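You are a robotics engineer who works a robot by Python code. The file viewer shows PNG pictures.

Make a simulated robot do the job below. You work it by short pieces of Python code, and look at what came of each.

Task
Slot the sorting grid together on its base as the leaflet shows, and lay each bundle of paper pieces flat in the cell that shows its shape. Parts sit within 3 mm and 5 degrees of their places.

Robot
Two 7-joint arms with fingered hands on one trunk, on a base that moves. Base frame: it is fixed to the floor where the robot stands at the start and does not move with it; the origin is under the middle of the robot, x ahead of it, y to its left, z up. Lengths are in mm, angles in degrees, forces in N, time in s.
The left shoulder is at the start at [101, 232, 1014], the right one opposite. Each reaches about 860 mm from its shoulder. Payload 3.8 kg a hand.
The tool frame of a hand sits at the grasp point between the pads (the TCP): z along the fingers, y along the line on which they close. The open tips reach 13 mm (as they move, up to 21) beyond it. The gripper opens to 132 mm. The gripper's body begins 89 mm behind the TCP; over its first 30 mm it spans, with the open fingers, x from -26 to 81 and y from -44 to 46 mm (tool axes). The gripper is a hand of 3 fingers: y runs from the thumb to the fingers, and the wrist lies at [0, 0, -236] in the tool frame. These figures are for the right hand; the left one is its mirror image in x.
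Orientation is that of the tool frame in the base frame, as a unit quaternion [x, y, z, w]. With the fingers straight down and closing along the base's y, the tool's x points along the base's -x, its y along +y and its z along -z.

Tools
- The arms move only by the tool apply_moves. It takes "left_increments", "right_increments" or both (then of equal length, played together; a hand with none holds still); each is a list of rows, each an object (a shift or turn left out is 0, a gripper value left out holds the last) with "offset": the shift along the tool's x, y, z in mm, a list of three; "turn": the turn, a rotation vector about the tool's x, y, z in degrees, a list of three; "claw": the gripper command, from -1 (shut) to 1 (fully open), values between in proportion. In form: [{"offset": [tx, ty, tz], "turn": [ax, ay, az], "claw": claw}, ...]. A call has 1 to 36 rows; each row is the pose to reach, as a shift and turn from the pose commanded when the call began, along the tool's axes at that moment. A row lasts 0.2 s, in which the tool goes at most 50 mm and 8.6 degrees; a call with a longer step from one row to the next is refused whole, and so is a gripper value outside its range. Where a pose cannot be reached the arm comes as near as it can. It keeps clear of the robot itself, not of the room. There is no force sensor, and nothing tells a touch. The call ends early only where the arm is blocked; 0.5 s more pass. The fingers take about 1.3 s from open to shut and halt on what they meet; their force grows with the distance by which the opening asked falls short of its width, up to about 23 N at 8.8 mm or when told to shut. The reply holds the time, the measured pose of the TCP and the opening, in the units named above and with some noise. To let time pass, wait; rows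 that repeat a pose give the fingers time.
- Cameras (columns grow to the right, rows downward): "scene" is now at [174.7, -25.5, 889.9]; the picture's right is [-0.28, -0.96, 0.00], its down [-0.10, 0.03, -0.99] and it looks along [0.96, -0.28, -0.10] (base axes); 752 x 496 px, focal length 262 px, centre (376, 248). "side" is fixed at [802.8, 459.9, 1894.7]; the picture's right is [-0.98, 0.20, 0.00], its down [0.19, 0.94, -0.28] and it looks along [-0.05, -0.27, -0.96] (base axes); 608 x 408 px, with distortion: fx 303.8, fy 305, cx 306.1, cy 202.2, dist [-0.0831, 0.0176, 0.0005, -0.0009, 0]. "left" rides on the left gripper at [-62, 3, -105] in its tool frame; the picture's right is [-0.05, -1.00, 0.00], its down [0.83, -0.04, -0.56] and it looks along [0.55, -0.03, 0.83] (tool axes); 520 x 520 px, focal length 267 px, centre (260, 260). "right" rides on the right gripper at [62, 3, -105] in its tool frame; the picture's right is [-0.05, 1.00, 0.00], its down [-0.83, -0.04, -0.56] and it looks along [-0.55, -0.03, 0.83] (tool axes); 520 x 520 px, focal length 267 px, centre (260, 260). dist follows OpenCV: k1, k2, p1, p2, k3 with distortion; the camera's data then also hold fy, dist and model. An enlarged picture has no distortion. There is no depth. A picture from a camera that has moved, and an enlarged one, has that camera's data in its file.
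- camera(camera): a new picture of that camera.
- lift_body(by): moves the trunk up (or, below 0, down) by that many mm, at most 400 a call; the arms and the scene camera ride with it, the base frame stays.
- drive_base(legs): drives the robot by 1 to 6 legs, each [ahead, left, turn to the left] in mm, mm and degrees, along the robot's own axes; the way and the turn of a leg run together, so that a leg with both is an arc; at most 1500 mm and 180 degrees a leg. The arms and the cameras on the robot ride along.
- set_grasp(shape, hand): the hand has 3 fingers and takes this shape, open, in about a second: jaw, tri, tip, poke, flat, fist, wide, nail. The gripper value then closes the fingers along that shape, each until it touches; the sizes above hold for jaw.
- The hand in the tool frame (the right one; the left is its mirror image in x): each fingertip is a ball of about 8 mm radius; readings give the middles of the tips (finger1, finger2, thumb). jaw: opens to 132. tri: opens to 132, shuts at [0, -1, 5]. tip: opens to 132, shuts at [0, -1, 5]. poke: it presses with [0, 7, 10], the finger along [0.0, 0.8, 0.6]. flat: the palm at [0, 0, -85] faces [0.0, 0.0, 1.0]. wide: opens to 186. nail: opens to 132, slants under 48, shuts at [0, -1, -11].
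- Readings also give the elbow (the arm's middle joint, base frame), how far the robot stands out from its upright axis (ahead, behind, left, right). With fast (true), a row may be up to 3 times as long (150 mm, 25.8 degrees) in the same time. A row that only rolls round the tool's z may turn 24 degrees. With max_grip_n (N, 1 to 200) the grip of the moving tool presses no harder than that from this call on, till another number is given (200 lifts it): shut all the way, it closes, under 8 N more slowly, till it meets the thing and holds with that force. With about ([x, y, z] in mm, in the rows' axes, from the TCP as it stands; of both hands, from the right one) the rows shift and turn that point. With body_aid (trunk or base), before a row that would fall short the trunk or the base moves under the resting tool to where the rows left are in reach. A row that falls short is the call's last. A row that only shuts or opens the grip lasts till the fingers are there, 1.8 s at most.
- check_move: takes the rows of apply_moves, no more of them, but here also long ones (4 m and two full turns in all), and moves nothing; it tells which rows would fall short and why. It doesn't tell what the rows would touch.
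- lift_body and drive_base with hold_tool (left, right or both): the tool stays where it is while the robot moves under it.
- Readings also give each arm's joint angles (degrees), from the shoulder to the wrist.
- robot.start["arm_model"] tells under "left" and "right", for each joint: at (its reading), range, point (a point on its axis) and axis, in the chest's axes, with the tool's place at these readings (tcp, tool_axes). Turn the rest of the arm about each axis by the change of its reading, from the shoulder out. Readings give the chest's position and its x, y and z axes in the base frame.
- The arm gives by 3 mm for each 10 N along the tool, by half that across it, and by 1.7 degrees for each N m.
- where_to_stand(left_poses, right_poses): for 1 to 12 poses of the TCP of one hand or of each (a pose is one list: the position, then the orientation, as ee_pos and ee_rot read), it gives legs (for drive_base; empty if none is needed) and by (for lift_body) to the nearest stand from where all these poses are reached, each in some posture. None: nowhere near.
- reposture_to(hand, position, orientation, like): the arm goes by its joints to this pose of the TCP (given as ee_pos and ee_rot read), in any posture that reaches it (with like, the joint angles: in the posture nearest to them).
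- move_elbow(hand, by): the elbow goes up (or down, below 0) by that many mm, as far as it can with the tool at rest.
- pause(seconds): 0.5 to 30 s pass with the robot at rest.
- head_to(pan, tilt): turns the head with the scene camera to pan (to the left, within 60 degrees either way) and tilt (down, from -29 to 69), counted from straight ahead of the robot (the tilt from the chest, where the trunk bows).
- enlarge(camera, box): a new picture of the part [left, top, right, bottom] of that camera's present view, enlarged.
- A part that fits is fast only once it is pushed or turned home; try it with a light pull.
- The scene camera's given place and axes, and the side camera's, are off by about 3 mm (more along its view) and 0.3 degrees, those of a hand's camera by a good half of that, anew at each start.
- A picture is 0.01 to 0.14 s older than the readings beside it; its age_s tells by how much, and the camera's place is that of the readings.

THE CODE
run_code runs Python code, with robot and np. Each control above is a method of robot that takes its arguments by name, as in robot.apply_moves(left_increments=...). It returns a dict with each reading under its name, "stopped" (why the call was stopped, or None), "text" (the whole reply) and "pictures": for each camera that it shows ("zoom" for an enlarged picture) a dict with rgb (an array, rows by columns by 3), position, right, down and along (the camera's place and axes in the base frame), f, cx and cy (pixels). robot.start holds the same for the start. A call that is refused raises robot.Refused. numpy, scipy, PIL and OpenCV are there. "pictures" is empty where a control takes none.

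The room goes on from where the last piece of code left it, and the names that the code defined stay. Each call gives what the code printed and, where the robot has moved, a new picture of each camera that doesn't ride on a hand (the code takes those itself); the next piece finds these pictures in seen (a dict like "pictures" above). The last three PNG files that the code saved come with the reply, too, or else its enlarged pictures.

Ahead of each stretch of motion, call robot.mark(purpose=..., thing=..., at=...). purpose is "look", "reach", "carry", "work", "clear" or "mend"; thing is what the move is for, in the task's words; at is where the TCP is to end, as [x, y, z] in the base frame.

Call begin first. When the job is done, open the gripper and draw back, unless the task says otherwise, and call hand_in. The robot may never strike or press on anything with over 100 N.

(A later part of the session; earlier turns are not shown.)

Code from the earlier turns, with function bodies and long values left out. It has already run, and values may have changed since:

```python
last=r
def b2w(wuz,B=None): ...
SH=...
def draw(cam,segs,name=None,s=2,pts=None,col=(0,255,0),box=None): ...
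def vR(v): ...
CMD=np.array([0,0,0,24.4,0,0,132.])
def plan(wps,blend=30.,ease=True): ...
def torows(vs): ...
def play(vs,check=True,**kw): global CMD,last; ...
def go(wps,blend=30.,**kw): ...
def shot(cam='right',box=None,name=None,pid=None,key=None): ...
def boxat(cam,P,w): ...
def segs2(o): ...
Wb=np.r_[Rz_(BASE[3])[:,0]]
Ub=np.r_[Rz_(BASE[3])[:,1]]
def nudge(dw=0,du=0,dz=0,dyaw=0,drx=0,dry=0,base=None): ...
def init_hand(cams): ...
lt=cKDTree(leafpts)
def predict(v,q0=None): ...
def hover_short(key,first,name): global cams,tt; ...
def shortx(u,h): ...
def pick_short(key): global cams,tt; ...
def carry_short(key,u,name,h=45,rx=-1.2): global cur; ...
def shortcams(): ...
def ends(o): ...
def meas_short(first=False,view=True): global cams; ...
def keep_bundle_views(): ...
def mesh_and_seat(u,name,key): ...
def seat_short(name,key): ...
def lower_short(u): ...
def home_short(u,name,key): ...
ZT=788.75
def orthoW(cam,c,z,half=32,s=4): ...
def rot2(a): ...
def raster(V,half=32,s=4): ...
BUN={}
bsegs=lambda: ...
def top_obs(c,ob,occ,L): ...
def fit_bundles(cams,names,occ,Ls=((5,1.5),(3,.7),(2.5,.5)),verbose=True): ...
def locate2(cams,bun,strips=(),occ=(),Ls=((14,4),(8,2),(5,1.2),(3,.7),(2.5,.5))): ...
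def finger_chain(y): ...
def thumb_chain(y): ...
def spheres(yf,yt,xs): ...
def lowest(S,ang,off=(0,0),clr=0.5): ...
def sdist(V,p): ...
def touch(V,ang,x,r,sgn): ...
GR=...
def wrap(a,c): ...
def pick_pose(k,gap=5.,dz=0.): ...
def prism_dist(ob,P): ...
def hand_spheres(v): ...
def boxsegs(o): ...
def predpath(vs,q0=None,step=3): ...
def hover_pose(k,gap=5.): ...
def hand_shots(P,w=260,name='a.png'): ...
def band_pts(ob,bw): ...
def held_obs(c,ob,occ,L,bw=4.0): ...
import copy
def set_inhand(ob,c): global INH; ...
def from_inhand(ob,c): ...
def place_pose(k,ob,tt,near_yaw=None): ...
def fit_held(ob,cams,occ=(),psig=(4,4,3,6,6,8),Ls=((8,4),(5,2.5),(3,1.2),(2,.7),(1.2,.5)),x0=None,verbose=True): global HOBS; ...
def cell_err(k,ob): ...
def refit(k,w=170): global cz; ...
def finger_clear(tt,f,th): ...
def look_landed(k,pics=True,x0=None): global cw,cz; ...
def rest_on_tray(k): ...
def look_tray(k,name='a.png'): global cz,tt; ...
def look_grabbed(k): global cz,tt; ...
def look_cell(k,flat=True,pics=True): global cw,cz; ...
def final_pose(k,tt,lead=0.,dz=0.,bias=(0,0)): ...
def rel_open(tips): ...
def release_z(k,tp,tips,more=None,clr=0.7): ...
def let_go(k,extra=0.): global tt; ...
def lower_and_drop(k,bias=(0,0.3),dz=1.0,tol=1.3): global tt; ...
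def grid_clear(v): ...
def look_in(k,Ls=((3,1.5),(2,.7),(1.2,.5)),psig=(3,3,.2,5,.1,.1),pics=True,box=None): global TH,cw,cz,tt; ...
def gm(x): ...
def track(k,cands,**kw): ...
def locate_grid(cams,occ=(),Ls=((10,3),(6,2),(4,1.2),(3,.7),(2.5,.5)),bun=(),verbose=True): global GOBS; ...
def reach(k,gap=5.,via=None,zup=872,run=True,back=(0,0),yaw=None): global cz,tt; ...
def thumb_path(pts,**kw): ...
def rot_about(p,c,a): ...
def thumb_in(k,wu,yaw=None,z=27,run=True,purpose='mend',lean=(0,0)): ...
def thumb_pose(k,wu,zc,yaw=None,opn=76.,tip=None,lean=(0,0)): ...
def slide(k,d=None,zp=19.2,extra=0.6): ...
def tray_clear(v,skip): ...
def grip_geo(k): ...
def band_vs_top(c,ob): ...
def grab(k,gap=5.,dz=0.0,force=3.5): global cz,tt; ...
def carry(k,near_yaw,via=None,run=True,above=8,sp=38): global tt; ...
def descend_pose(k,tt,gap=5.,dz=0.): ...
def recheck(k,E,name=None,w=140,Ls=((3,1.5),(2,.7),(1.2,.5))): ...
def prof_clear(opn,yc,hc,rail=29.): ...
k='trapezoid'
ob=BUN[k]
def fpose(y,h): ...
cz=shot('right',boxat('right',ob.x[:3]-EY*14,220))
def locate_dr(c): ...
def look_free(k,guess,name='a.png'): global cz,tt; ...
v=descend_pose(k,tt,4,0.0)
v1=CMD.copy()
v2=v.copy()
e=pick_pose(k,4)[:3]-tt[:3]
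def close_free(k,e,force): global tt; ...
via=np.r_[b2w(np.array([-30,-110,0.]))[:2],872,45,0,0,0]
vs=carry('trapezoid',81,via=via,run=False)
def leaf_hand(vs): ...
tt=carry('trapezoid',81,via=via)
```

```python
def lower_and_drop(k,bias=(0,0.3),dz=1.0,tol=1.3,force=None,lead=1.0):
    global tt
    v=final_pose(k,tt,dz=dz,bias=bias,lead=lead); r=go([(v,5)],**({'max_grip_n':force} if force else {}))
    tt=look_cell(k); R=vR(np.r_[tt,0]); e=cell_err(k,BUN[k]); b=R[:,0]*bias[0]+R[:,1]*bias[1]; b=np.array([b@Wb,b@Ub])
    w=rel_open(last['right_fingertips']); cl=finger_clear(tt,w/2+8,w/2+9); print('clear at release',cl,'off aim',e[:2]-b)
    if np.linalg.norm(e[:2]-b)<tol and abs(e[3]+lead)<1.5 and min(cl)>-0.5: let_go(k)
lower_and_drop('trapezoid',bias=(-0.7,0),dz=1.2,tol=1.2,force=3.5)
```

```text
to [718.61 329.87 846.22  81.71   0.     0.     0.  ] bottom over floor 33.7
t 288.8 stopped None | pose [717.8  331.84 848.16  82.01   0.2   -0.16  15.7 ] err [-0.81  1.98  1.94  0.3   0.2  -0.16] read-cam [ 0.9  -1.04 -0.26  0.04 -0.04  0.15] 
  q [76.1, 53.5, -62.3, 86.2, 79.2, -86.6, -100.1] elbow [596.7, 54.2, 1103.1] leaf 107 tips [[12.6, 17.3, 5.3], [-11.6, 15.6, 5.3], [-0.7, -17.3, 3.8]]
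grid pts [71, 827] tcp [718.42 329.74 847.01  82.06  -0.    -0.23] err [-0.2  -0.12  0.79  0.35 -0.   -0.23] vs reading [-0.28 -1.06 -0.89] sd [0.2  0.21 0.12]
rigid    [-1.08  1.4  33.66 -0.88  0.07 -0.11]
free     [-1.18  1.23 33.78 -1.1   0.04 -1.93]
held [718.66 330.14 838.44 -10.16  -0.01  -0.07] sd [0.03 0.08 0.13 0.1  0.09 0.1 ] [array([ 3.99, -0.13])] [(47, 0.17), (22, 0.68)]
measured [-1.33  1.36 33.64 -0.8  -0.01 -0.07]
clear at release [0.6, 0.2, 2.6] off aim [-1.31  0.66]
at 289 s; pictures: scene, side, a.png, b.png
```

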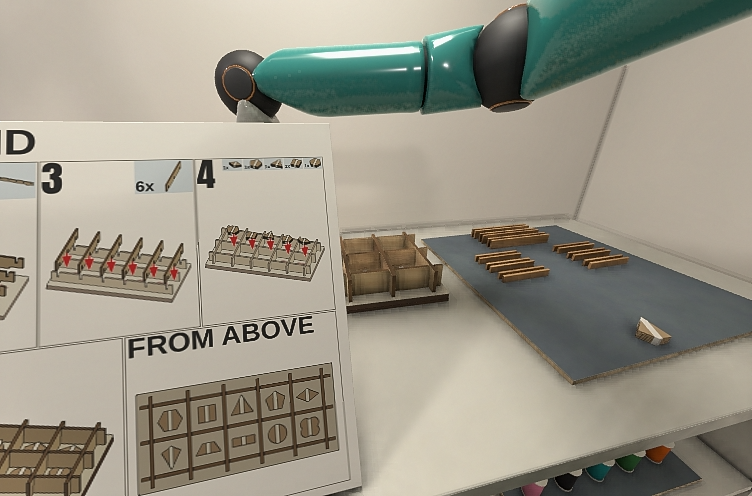

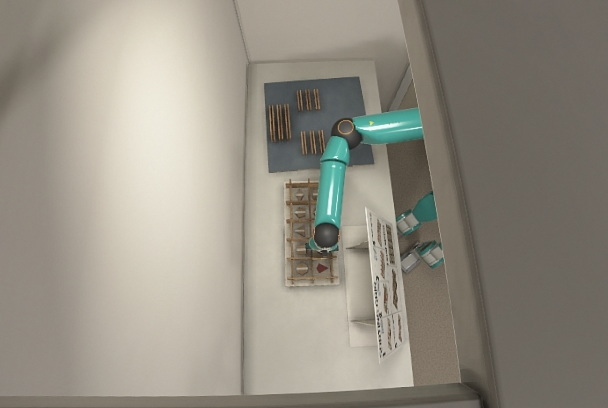

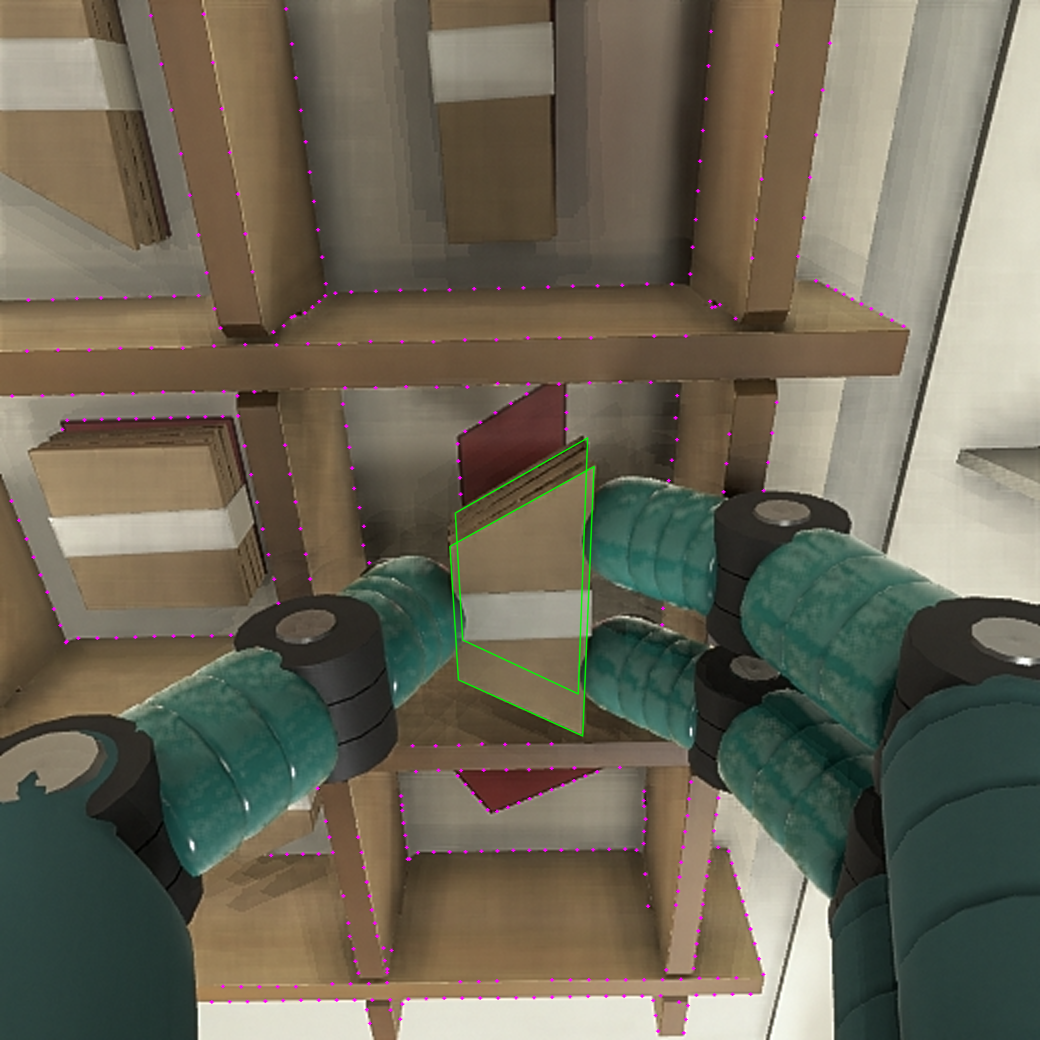

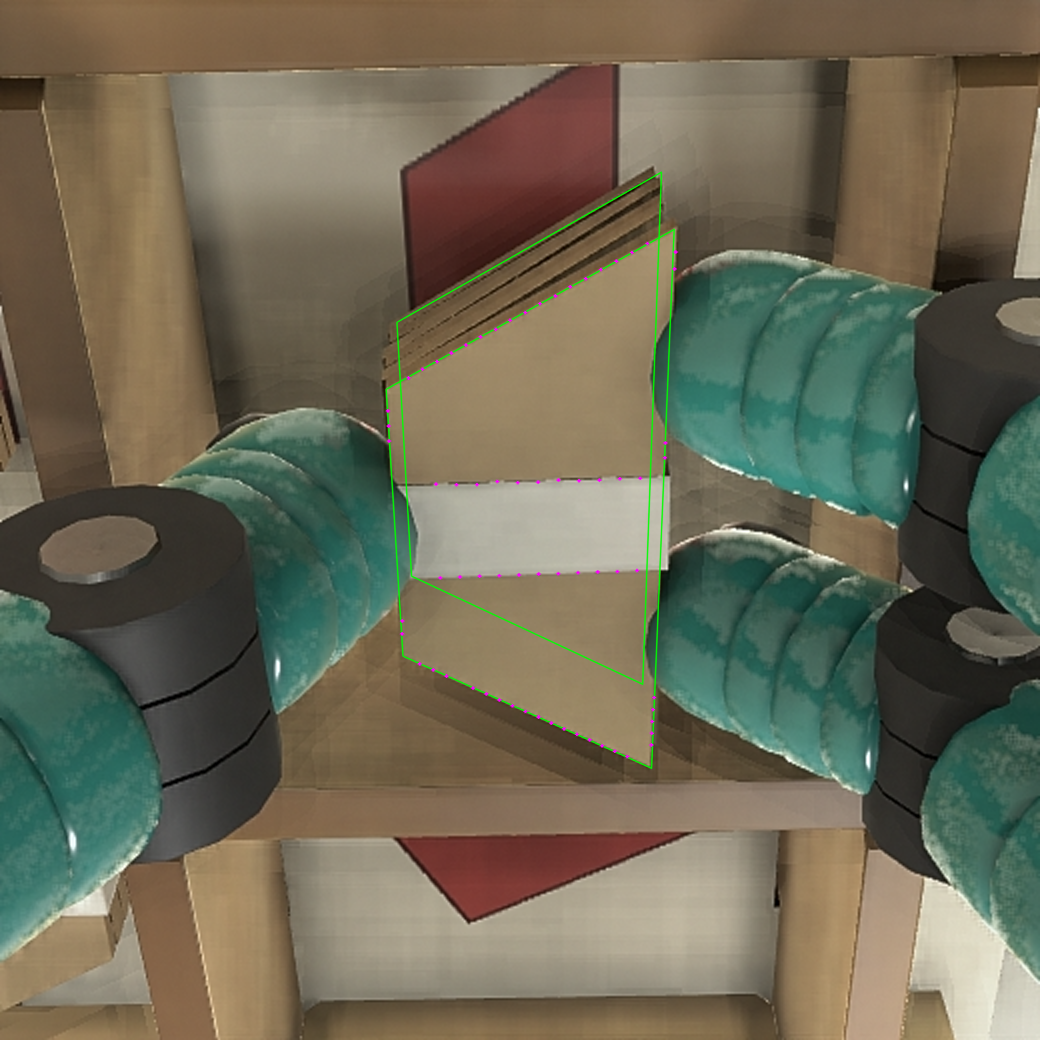

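```python
r=play([nudge(1.1,-0.6,0.2)])
tt=look_cell('trapezoid',pics=False); e=cell_err('trapezoid',BUN['trapezoid'])
if np.linalg.norm(e[:2]-[0,0.6])<1.4: let_go('trapezoid')
```

```text
t 289.4 stopped None | pose [718.51 329.59 849.44  82.03   0.13  -0.06  15.9 ] err [-1.09  0.49  3.03  0.33  0.13 -0.06] read-cam [ 0.79 -0.09 -1.64  0.02  0.02 -0.11] 
  q [76.2, 53.6, -62.2, 86.1, 79.3, -86.6, -100.3] elbow [595.1, 55.6, 1106.4] leaf 108 tips [[12.6, 17.3, 5.3], [-11.6, 15.6, 5.3], [-0.7, -17.3, 3.8]]
grid pts [72, 849] tcp [719.12 329.43 847.83  82.07  -0.03  -0.22] err [-0.49  0.33  1.42  0.36 -0.03 -0.22] vs reading [-0.18 -0.07  0.03] sd [0.21 0.22 0.12]
rigid    [-0.59  1.16 34.47 -0.79 -0.02 -0.04]
free     [-0.36  0.91 34.88 -1.11 -0.15 -2.45]
held [719.38 329.84 839.25 -10.18  -0.01  -0.07] sd [0.03 0.07 0.13 0.1  0.09 0.1 ] [array([ 4.  , -0.11])] [(41, 0.19), (22, 0.75)]
measured [-0.57  1.19 34.46 -0.82 -0.01 -0.07]
t 290.4 stopped None | pose [718.63 329.48 849.54  82.03   0.13  -0.06  25.3 ] err [-0.97  0.39  3.13  0.32  0.13 -0.06] read-cam [ 0.87  0.02 -1.64 -0.05  0.02 -0.11] 
  q [76.2, 53.6, -62.2, 86.1, 79.3, -86.6, -100.3] elbow [595.1, 55.6, 1106.4] leaf 108 tips [[11.7, 21.1, 4.6], [-11.4, 20.6, 5.8], [-0.5, -22.3, 4.1]]
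grid pts [56, 807] tcp [719.36 329.47 847.98  82.07  -0.03  -0.19] err [-0.24  0.37  1.57  0.37 -0.03 -0.19] vs reading [-0.14 -0.03  0.08] sd [0.21 0.22 0.12]
held [719.63 330.28 804.61  -9.82  -0.02  -0.03] sd [0.03 0.08 0.16 0.13 0.1  0.1 ] [array([ 3.97, -0.17])] [(48, 0.35), (22, 0.36)]
LANDED trapezoid [-0.39  1.66 -0.19 -0.47 -0.02 -0.03]
drift in tool x,y, yaw [-0.34 -0.21  0.35] [[12.6, 17.3, 5.3], [-11.6, 15.6, 5.3], [-0.7, -17.3, 3.8]] -> [[11.7, 21.1, 4.6], [-11.4, 20.6, 5.8], [-0.5, -22.3, 4.1]]
at 290 s; pictures: scene, side, a.png, b.png
```

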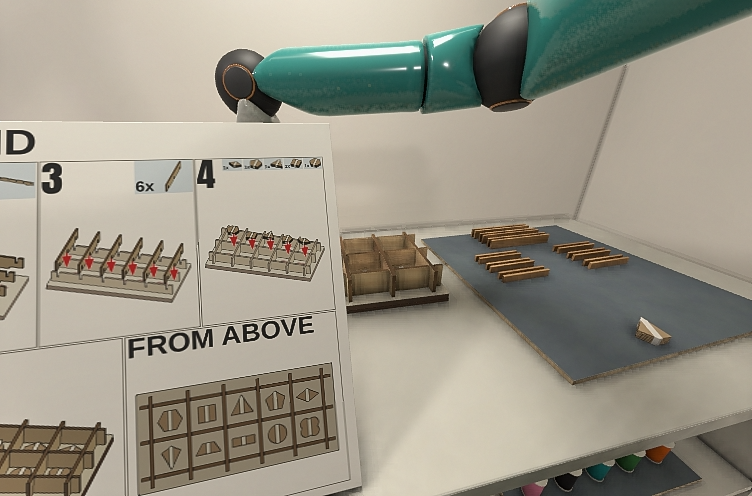

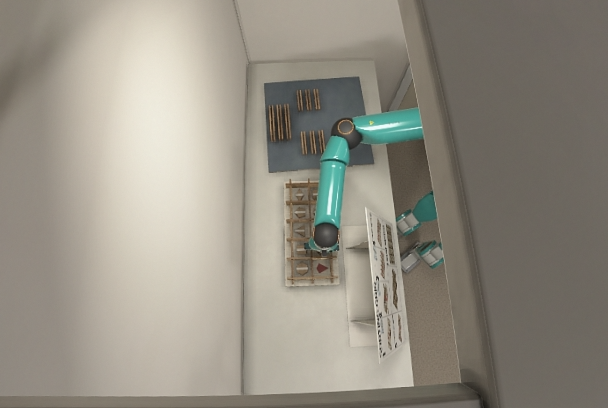

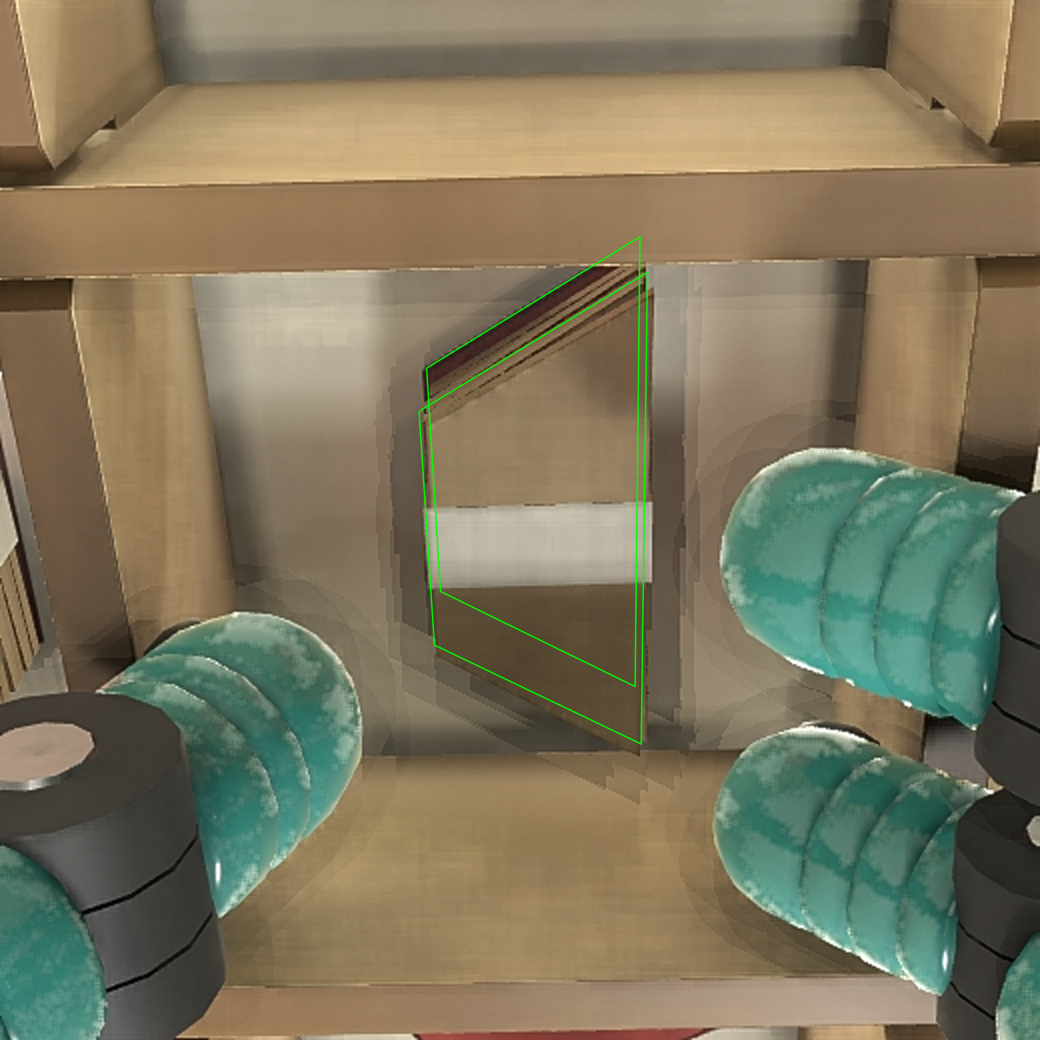

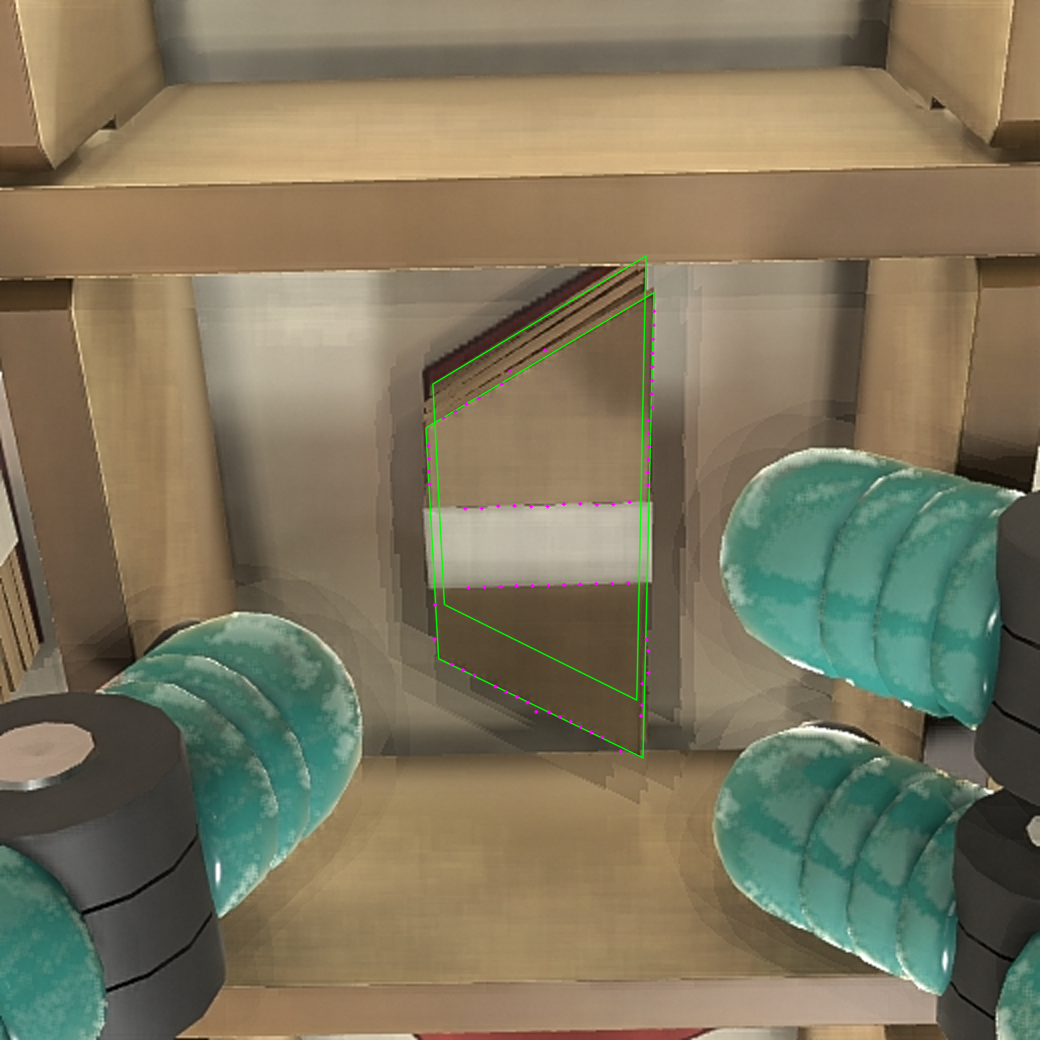

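```python
LAT={}
def grip_geo(k):
    ang=GR[k][0]; V=SH[k]; lat=LAT.get(k,0.)
    a=touch(V,ang,12+lat,8,1); c=touch(V,ang,-12+lat,8,1); b=touch(V,ang,lat,9,-1)
    yf=(a[0]+c[0])/2; h=(yf+b[0]-1)/2
    return h,yf-h
def pick_pose(k,gap=5.,dz=0.):
    ob=BUN[k]; h,off=grip_geo(k); d=ob.x[3]+GR[k][0]; ey=np.array([np.cos(np.radians(d)),np.sin(np.radians(d))]); ex=np.array([-ey[1],ey[0]])
    return np.r_[ob.x[:2]+ey*off+ex*LAT.get(k,0.),ZT+13.9+dz,wrap(d-90,-60),0,0,2*(h+gap)-16]
GR['kite']=(-66,False)
for lat in (1.8,2.0,2.2,2.4,2.6): print(lat,[round(float(touch(SH['kite'],-66,x+lat,r_,1)[0]),2) for r_ in (8,6.5) for x in (12,-12)])
LAT['kite']=2.3; v=pick_pose('kite',6.5); print(v,vR(v).T@(BUN['kite'].x[:3]-v[:3])); P,rr=hand_spheres(v); d=prism_dist(BUN['kite'],P)-rr; print([d[i*len(d)//3:(i+1)*len(d)//3].min().round(1) for i in range(3)])
via=np.r_[b2w(np.array([-45,-150,0.]))[:2],872,45,0,0,32]
vs=reach('kite',gap=6.5,via=via,run=False,yaw=0); print(leaf_hand(vs))
```

```text
1.8 [19.05, 18.38, 17.2, 15.99]
2.0 [18.9, 18.63, 17.06, 16.24]
2.2 [18.76, 18.88, 16.92, 16.49]
2.4 [18.62, 19.13, 16.77, 16.73]
2.6 [18.47, 19.38, 16.63, 16.98]
[ 448.2  -119.47  802.65  -17.72    0.      0.     35.46] [-2.3   0.38  7.66]
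[np.float64(5.4), np.float64(4.0), np.float64(6.5)]
17 rows [ 447.9  -118.67  822.    -17.72    0.      0.     35.46]
clear of the grid 6.1
0 [720. 329. 860.  82.] q [  77.   54.  -62.   86.   80.  -88. -100.] e 0.0 elb [ 598.   56. 1112.] [np.float64(217.0), np.float64(114.0), np.float64(125.0)]
3 [698. 229. 872.  64.] q [ 69.  71. -58. 102.  84. -86. -84.] e 0.0 elb [ 570.  -40. 1135.] [np.float64(296.0), np.float64(135.0), np.float64(120.0)]
6 [654. 108. 872.  41.] q [ 56.  94. -56. 117.  89. -73. -68.] e 0.0 elb [ 499. -133. 1194.] [np.float64(355.0), np.float64(184.0), np.float64(173.0)]
9 [577.  16. 870.  18.] q [ 47. 117. -64. 130.  93. -53. -53.] e 0.0 elb [ 417. -163. 1285.] [np.float64(363.0), np.float64(258.0), np.float64(251.0)]
12 [494. -71. 869.  -5.] q [ 42. 136. -82. 137.  95. -32. -47.] e 0.0 elb [ 348. -147. 1355.] [np.float64(364.0), np.float64(354.0), np.float64(347.0)]
15 [ 448. -119.  832.  -18.] q [ 39. 134. -96. 135.  87. -19. -37.] e 0.0 elb [ 352. -149. 1350.] [np.float64(365.0), np.float64(408.0), np.float64(402.0)]
16 [ 448. -119.  822.  -18.] q [ 39. 132. -97. 134.  82. -19. -33.] e 0.0 elb [ 359. -154. 1342.] [np.float64(365.0), np.float64(407.0), np.float64(402.0)]
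every row is in reach
right fingertips at the last pose, as now bent (base frame): [[443.0, -95.0, 819.0], [466.0, -102.0, 818.0], [441.0, -141.0, 820.0]]
[123, 116, 114, 113, 119, 131, 147, 165, 183, 205, 229, 257, 287, 318, 339, 341, 342]
at 290 s; pictures: scene, side
```

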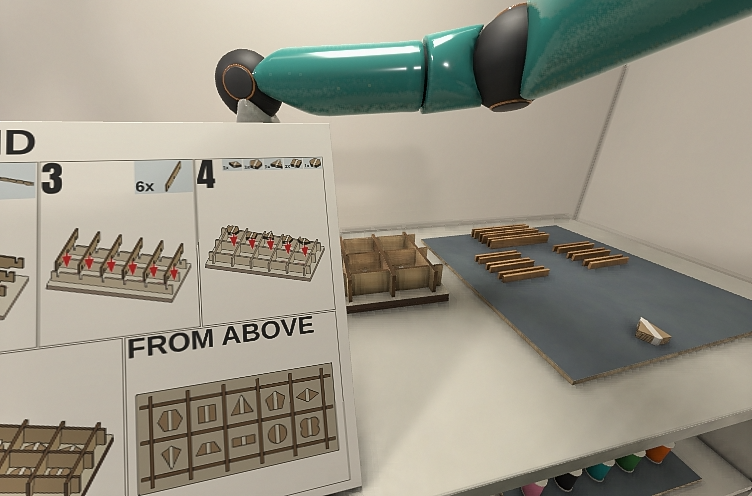

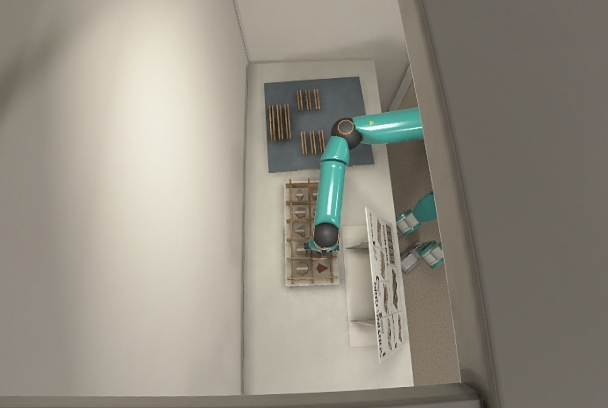

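```python
def pick_pose(k,gap=5.,dz=0.):
    ob=BUN[k]; h,off=grip_geo(k); d=ob.x[3]+1.0+GR[k][0]; ey=np.array([np.cos(np.radians(d)),np.sin(np.radians(d))]); ex=np.array([-ey[1],ey[0]])
    return np.r_[ob.x[:2]+ey*off+ex*LAT.get(k,0.),ZT+13.9+dz,wrap(d-90,-60),0,0,2*(h+gap)-16]
tt=reach('kite',gap=6.5,via=via,yaw=0); print(pick_pose('kite',6.5))
```

```text
16 rows [ 447.89 -118.71  822.    -16.72    0.      0.     35.46]
clear of the grid 6.5
t 294.2 stopped None | pose [ 448.47 -120.03  824.59  -16.86    0.08   -0.1    34.2 ] err [ 0.58 -1.32  2.59 -0.14  0.08 -0.1 ] read-cam [-0.67  0.73  0.11 -0.04 -0.11 -0.13] 
  q [31.6, 132.4, -92.1, 134.4, 82.2, -15.5, -32.7] elbow [369.7, -145.1, 1346.1] leaf 367 tips [[12.4, 25.7, 5.3], [-12.5, 26.5, 5.4], [0.3, -28.2, 4.0]]
located 47 pts; tcp [ 449.65 -120.31  821.28  -16.87    0.11   -0.08] err [ 1.76 -1.6  -0.72 -0.14  0.11 -0.08] vs reading [ 1.85 -1.01 -3.42] sd [0.35 0.35 0.33]
held [ 450.56 -119.82  794.99  138.78   -0.      0.  ] sd [0.05 0.04 0.05 0.17 0.05 0.05] [array([3.9 , 0.02])] [(47, 0.28), (38, 0.47)]
refit by [ 0.05 -0.01 -0.    0.51]
[ 448.24 -119.54  802.65  -16.22    0.      0.     35.46]
at 294 s; pictures: scene, side, a.png
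```

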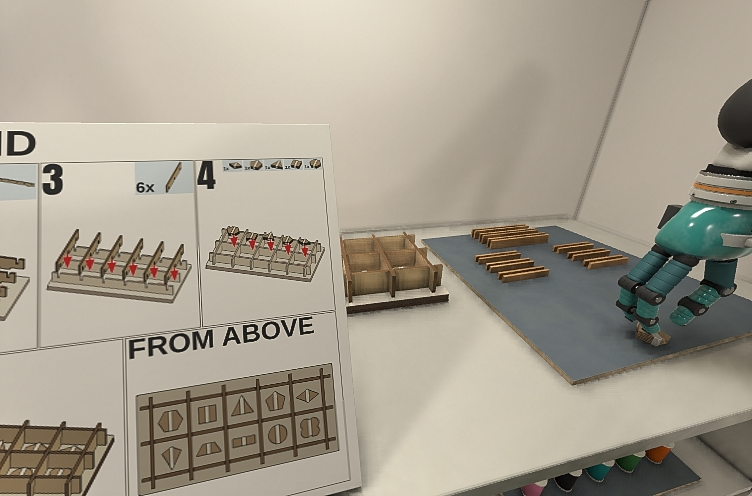

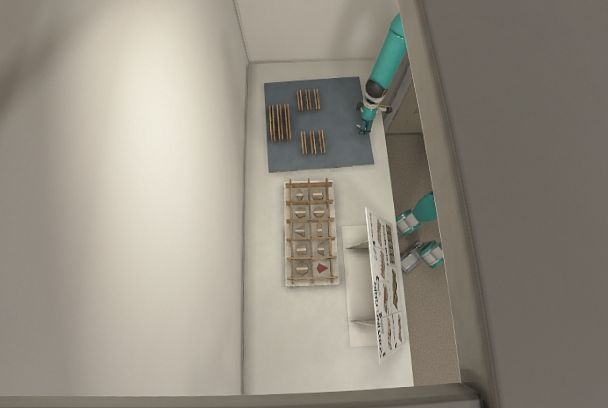

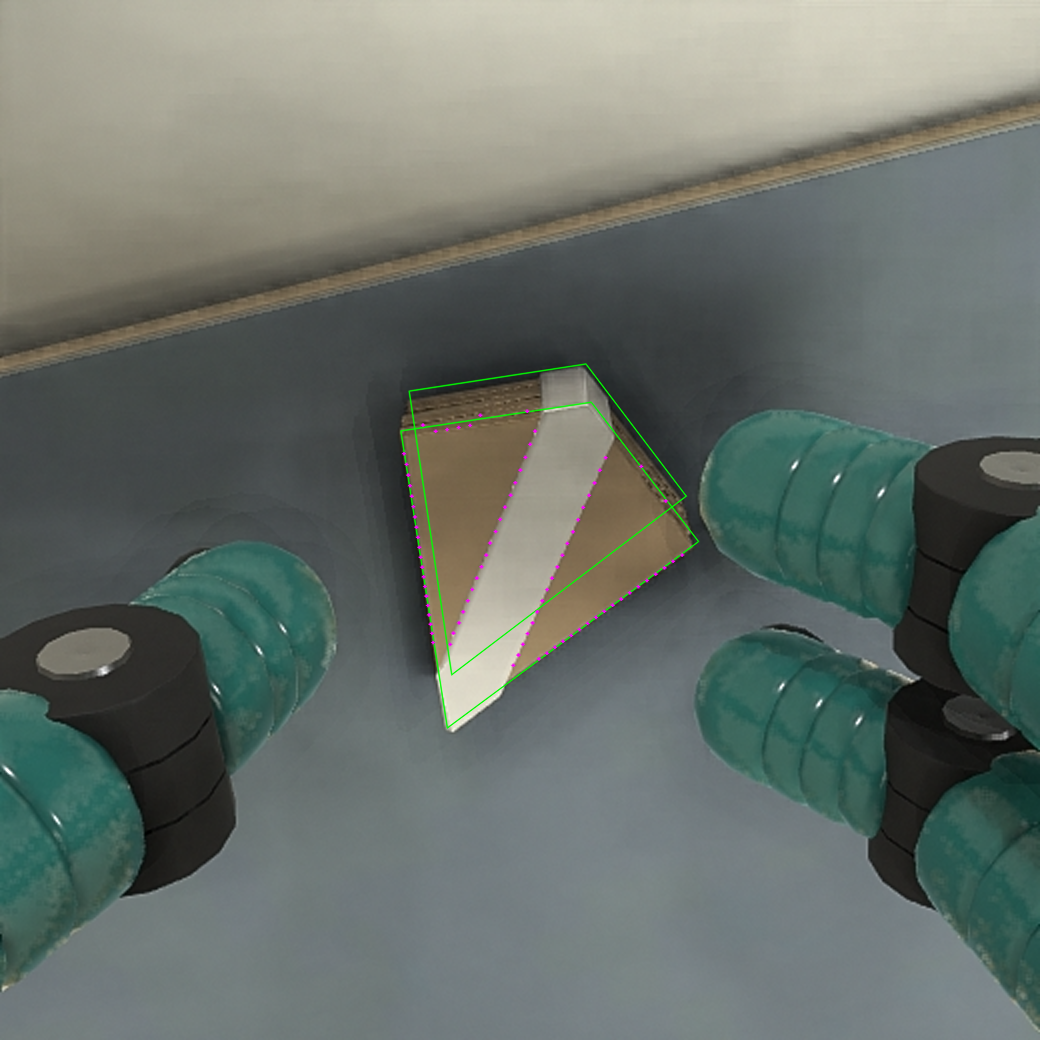

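```python
def look_fixed(k,name='a.png',w=140,Ls=((4,2),(2,1.),(1.2,.5),(.7,.4),(.5,.3)),zs=.1):
    global tt,cz
    ob=BUN[k]; ob.x[2]=795.0; cz=shot('right',boxat('right',ob.x[:3]+[0,0,6],w)); tt=locate_dr(cz)
    fit_held(ob,[cz],psig=(5,5,zs,8,.05,.05),Ls=Ls); x=ob.x.copy()
    o2=copy.deepcopy(ob); fit_held(o2,[cz],psig=(5,5,3,8,.05,.05),Ls=((.6,.3),(.5,.3)),verbose=False); print('free height would give',round(o2.x[2]-795,2))
    print('tcp',tt,'bundle',ob.x[:4],'in hand',vR(np.r_[tt,0]).T@(ob.x[:3]-tt[:3])); draw(cz,ob.segs(),name,s=2,pts=HOBS[0]); return tt
tt=look_fixed('kite')
```

```text
held [ 451.25 -120.3   795.12  138.56   -0.02    0.02] sd [0.05 0.03 0.09 0.15 0.05 0.05] [array([4.01, 0.03])] [(59, 0.35), (36, 0.92)]
free height would give 0.67
tcp [ 448.69 -120.01  824.23  -16.86    0.08   -0.1 ] bundle [ 451.25 -120.3   795.12  138.56] in hand [-2.48  0.51 29.12]
at 294 s; pictures: a.png
```

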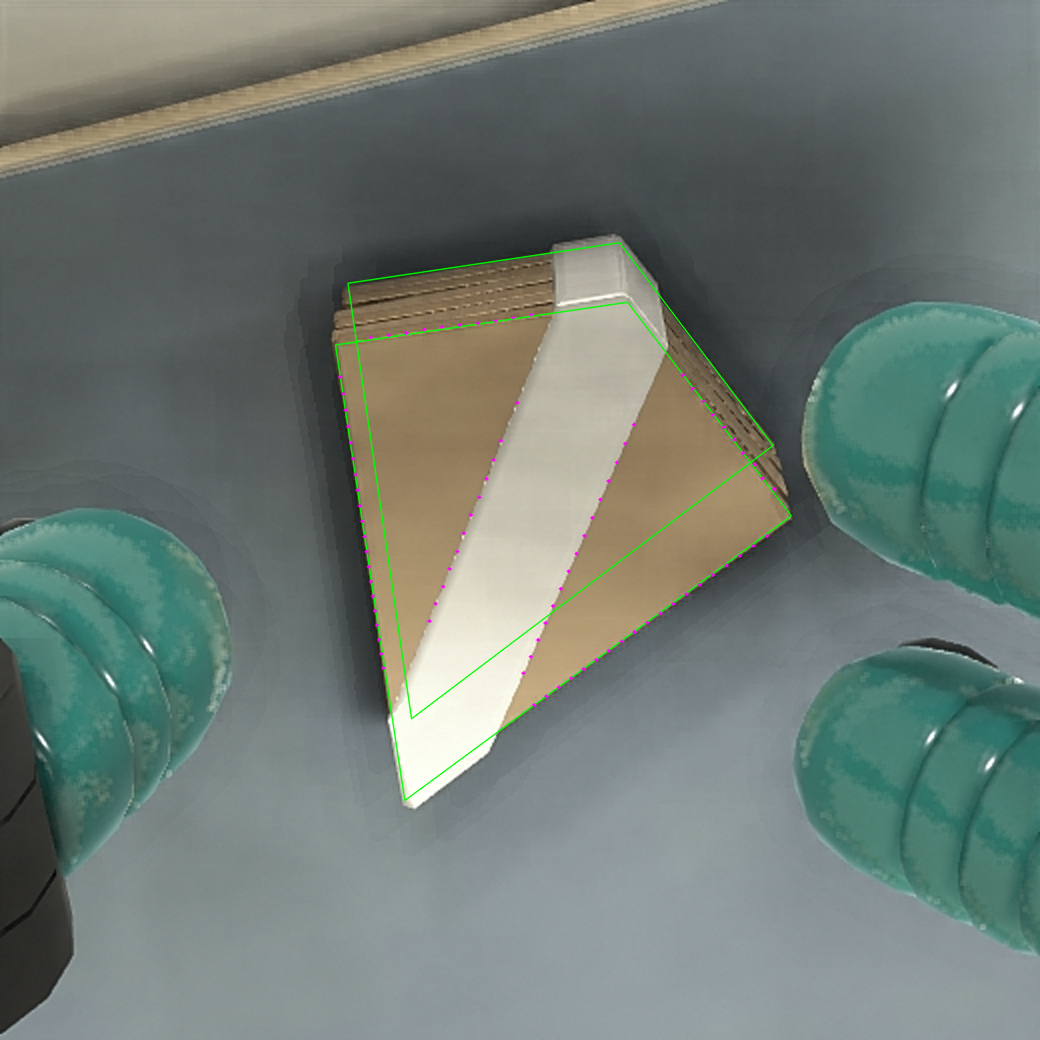

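```python
k='kite'; tt[2]-=0.3
v=descend_pose(k,tt,6.5,0.0); mid=v.copy(); mid[2]+=10
r=play(plan([(mid,12,4),(v,6)]))
tt=look_fixed(k,w=160); print('short by',pick_pose(k,6.5)[:4]-tt[:4])
```

```text
t 295.0 stopped None | pose [ 448.86 -118.44  804.01  -16.33   -0.01   -0.13   34.1 ] err [ 0.73  0.27  3.29 -0.03 -0.01 -0.13] read-cam [ 0.54 -0.36 -1.81 -0.11 -0.12  0.03] 
  q [32.9, 128.2, -94.3, 132.8, 71.8, -15.6, -23.2] elbow [381.5, -156.1, 1328.7] leaf 367 tips [[12.4, 25.7, 5.3], [-12.5, 26.5, 5.4], [0.3, -28.2, 4.0]]
held [ 450.95 -120.2   794.99  138.48   -0.04    0.02] sd [0.05 0.03 0.08 0.13 0.05 0.05] [array([4., 0.])] [(59, 0.16), (27, 0.88)]
free height would give -0.06
tcp [ 449.43 -119.32  802.78  -16.33   -0.01   -0.13] bundle [ 450.95 -120.2   794.99  138.48] in hand [-1.68 -0.42  7.79]
short by [-0.8  -0.59 -0.13 -0.2 ]
at 295 s; pictures: scene, side, a.png
```

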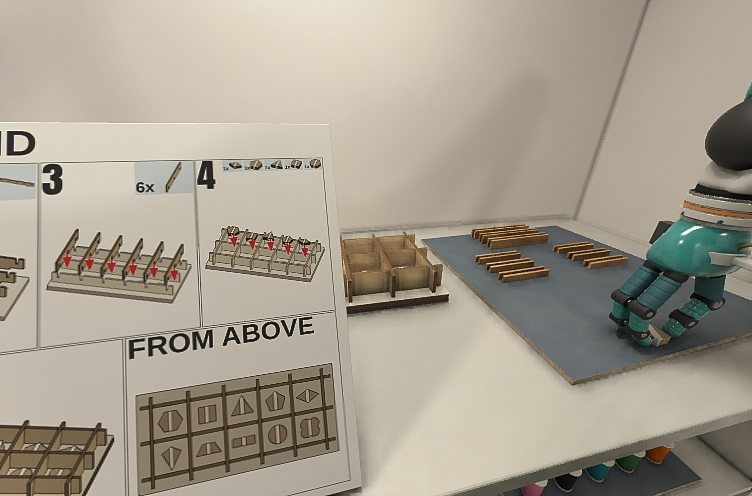

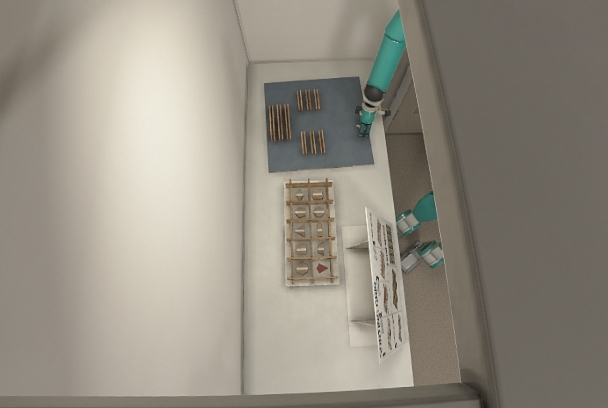

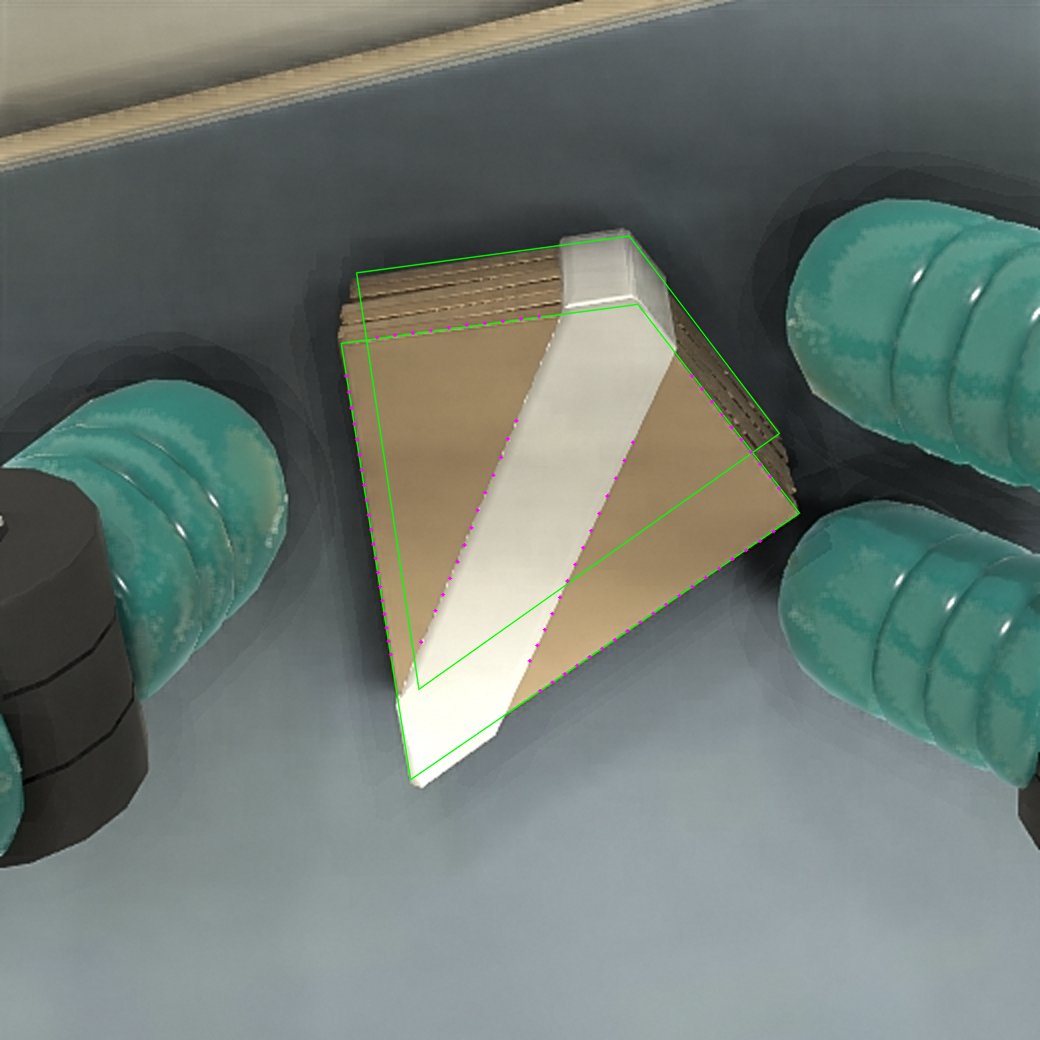

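```python
v=CMD.copy(); v[:2]+=[-0.75,-0.5]; vc=v.copy(); vc[6]=0
r=play([v,vc],max_grip_n=4.5)
tt=look_fixed(k,w=160,zs=1.0); set_inhand(BUN[k],cz)
```

```text
t 296.3 stopped None | pose [ 448.56 -118.87  802.19  -16.45   -0.08   -0.02   18.6 ] err [ 1.17  0.34  1.46 -0.15 -0.08 -0.02] read-cam [-0.96 -0.73  1.01  0.01  0.05 -0.21] 
  q [32.8, 128.2, -94.4, 132.7, 71.8, -15.5, -23.3] elbow [381.5, -156.1, 1328.7] leaf 367 tips [[12.0, 18.1, 5.7], [-12.7, 18.0, 4.5], [0.1, -18.0, 3.7]]
held [ 450.12 -120.24  794.97  140.25   -0.05    0.03] sd [0.08 0.04 0.15 0.15 0.05 0.05] [array([ 4.  , -0.14])] [(28, 0.33), (34, 0.1)]
free height would give -0.03
tcp [ 448.48 -119.89  802.5   -16.45   -0.08   -0.02] bundle [ 450.12 -120.24  794.97  140.25] in hand [-1.67  0.12  7.53]
at 296 s; pictures: scene, side, a.png
```

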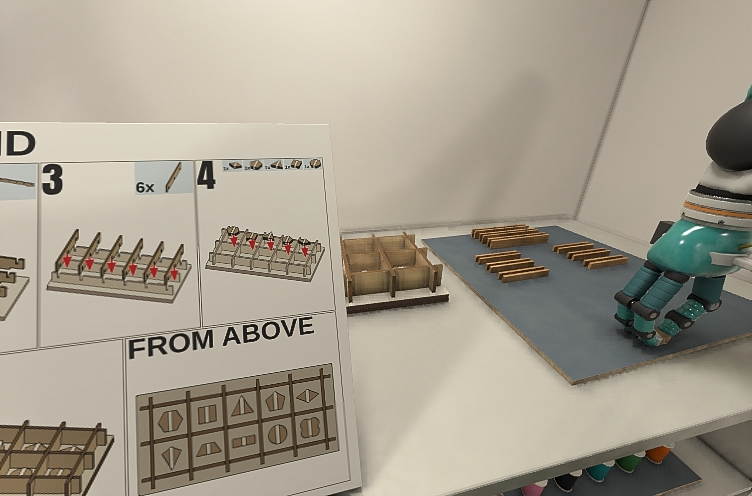

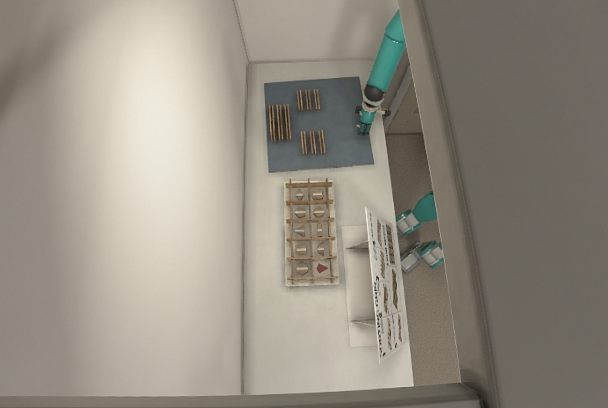

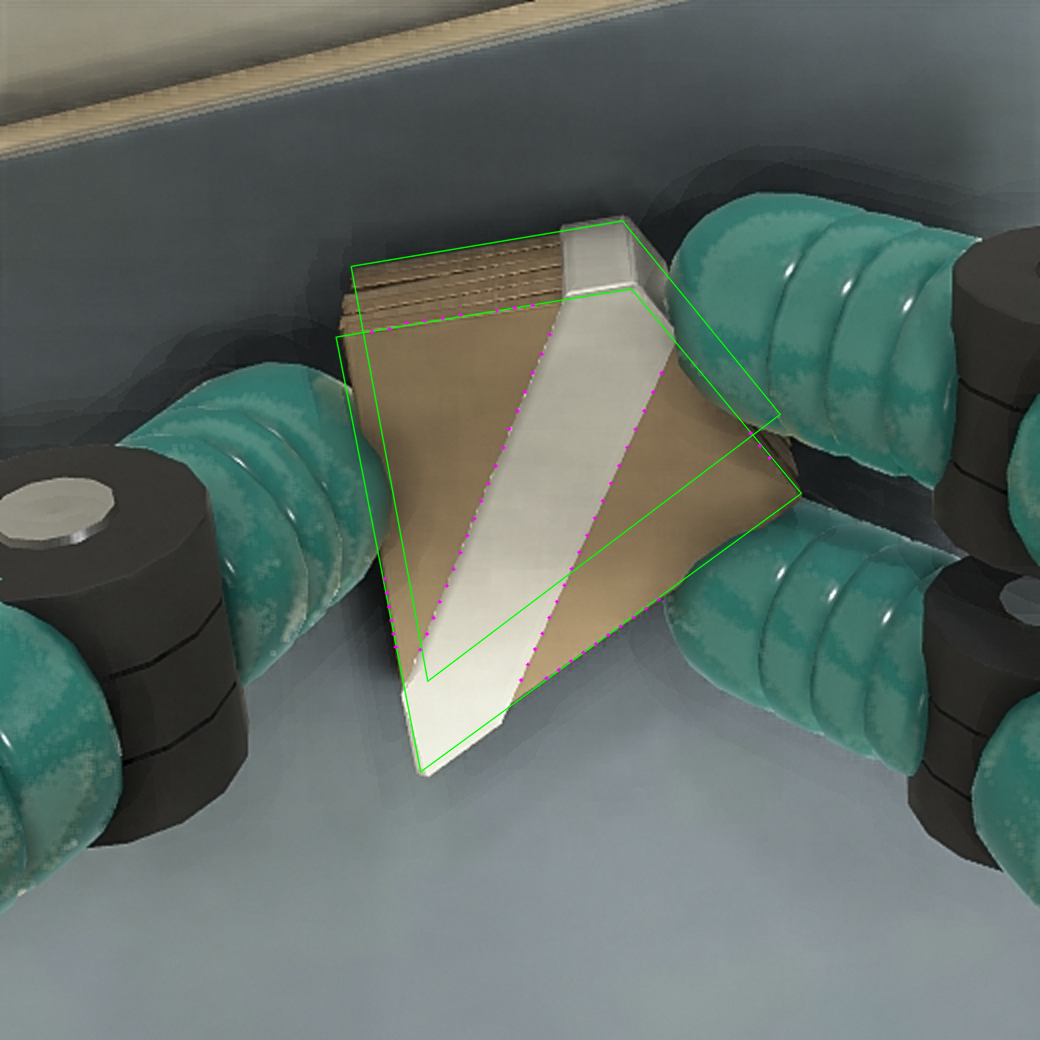

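```python
via=np.r_[b2w(np.array([-25,-130,0.]))[:2],872,-105,0,0,0]
vs=carry('kite',-166,via=via,run=False); lh=leaf_hand(vs); print(lh)
c=robot.check_move(right_increments=torows(vs))['text']; print(c)
```

```text
[ 732.4   396.2   802.5  -166.06   -0.08   -0.02] release tcp z 848.8 bottom over floor 36.4
24 rows
least height over the walls 18.7
0 [ 447. -119.  814.  -16.] q [ 32. 130. -93. 134.  78. -16. -29.] e 0.0 elb [ 374. -151. 1339.] [np.float64(367.0), np.float64(407.0), np.float64(403.0)]
3 [ 465. -102.  870.  -22.] q [ 37. 140. -87. 137. 100. -24. -41.] e 0.0 elb [ 338. -134. 1375.] [np.float64(365.0), np.float64(391.0), np.float64(382.0)]
6 [531. -35. 871. -46.] q [ 38. 129. -69. 135.  96. -39.   2.] e 0.0 elb [ 379. -150. 1338.] [np.float64(365.0), np.float64(312.0), np.float64(306.0)]
9 [597.  32. 871. -70.] q [ 44. 113. -57. 127.  94. -57.  36.] e 0.0 elb [ 434. -161. 1267.] [np.float64(364.0), np.float64(242.0), np.float64(234.0)]
12 [662. 100. 872. -93.] q [ 54.  94. -54. 114.  90. -74.  64.] e 0.0 elb [ 497. -135. 1192.] [np.float64(356.0), np.float64(193.0), np.float64(183.0)]
15 [ 702.  186.  872. -117.] q [ 65.  77. -55. 103.  85. -84.  93.] e 0.0 elb [ 552.  -71. 1144.] [np.float64(318.0), np.float64(156.0), np.float64(143.0)]
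18 [ 718.  288.  872. -141.] q [ 73.  60. -58.  92.  81. -89. 121.] e 0.0 elb [ 590.   18. 1116.] [np.float64(250.0), np.float64(129.0), np.float64(129.0)]
21 [ 731.  383.  872. -163.] q [ 81.  44. -60.  75.  77. -91. 143.] e 0.0 elb [ 601.  114. 1107.] [np.float64(165.0), np.float64(103.0), np.float64(127.0)]
23 [ 733.  397.  855. -166.] q [ 81.  41. -60.  71.  76. -90. 145.] e 0.0 elb [ 599.  130. 1099.] [np.float64(147.0), np.float64(90.0), np.float64(127.0)]
[342, 342, 338, 323, 303, 286, 255, 218, 185, 157, 137, 127, 128, 137, 144, 132, 129, 116, 105, 100, 96, 93, 96, 100]
every row is in reach
right fingertips at the last pose, as now bent (base frame): [[748.0, 383.0, 852.0], [725.0, 377.0, 852.0], [728.0, 415.0, 853.0]]
at 296 s; pictures: scene, side
```

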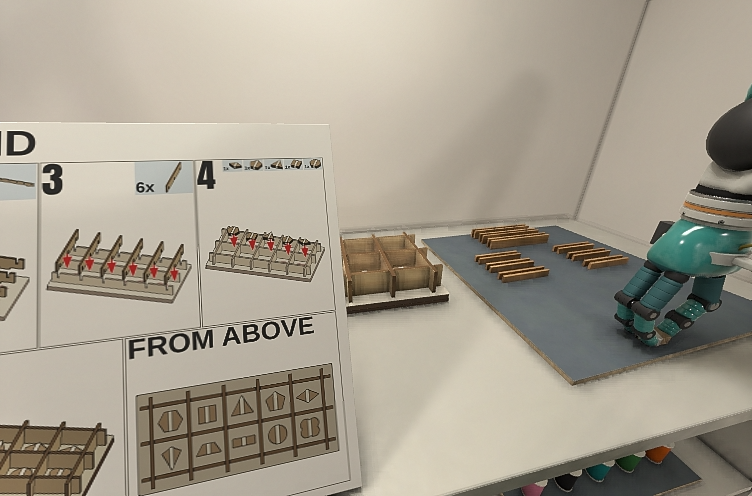

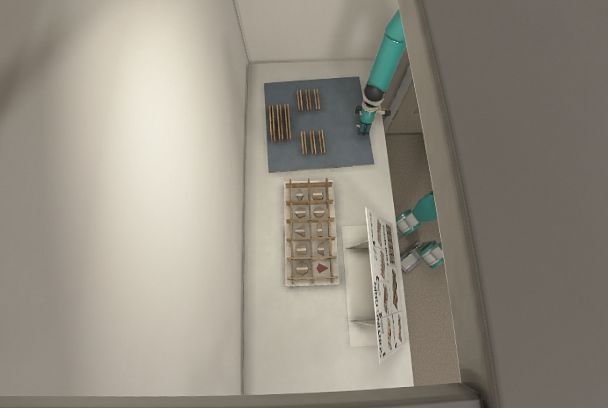

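```python
tt=carry('kite',-166,via=via)
```

```text
[ 732.4   396.2   802.5  -166.06   -0.08   -0.02] release tcp z 848.8 bottom over floor 36.4
24 rows
least height over the walls 18.7
t 301.6 stopped None | pose [ 731.56  397.58  857.6  -165.93    0.03    0.25    0.1 ] err [-1.14  0.48  2.84  0.13  0.03  0.25] read-cam [ 1.44 -0.88  0.6   0.07 -0.17 -0.03] 
  q [77.2, 38.9, -52.7, 71.7, 70.3, -94.4, 144.1] elbow [597.7, 132.8, 1079.0] leaf 81 tips [[12.0, 4.8, 4.7], [-11.9, 4.9, 4.8], [0.2, -4.3, 4.0]]
EMPTY
at 302 s; pictures: scene, side
```

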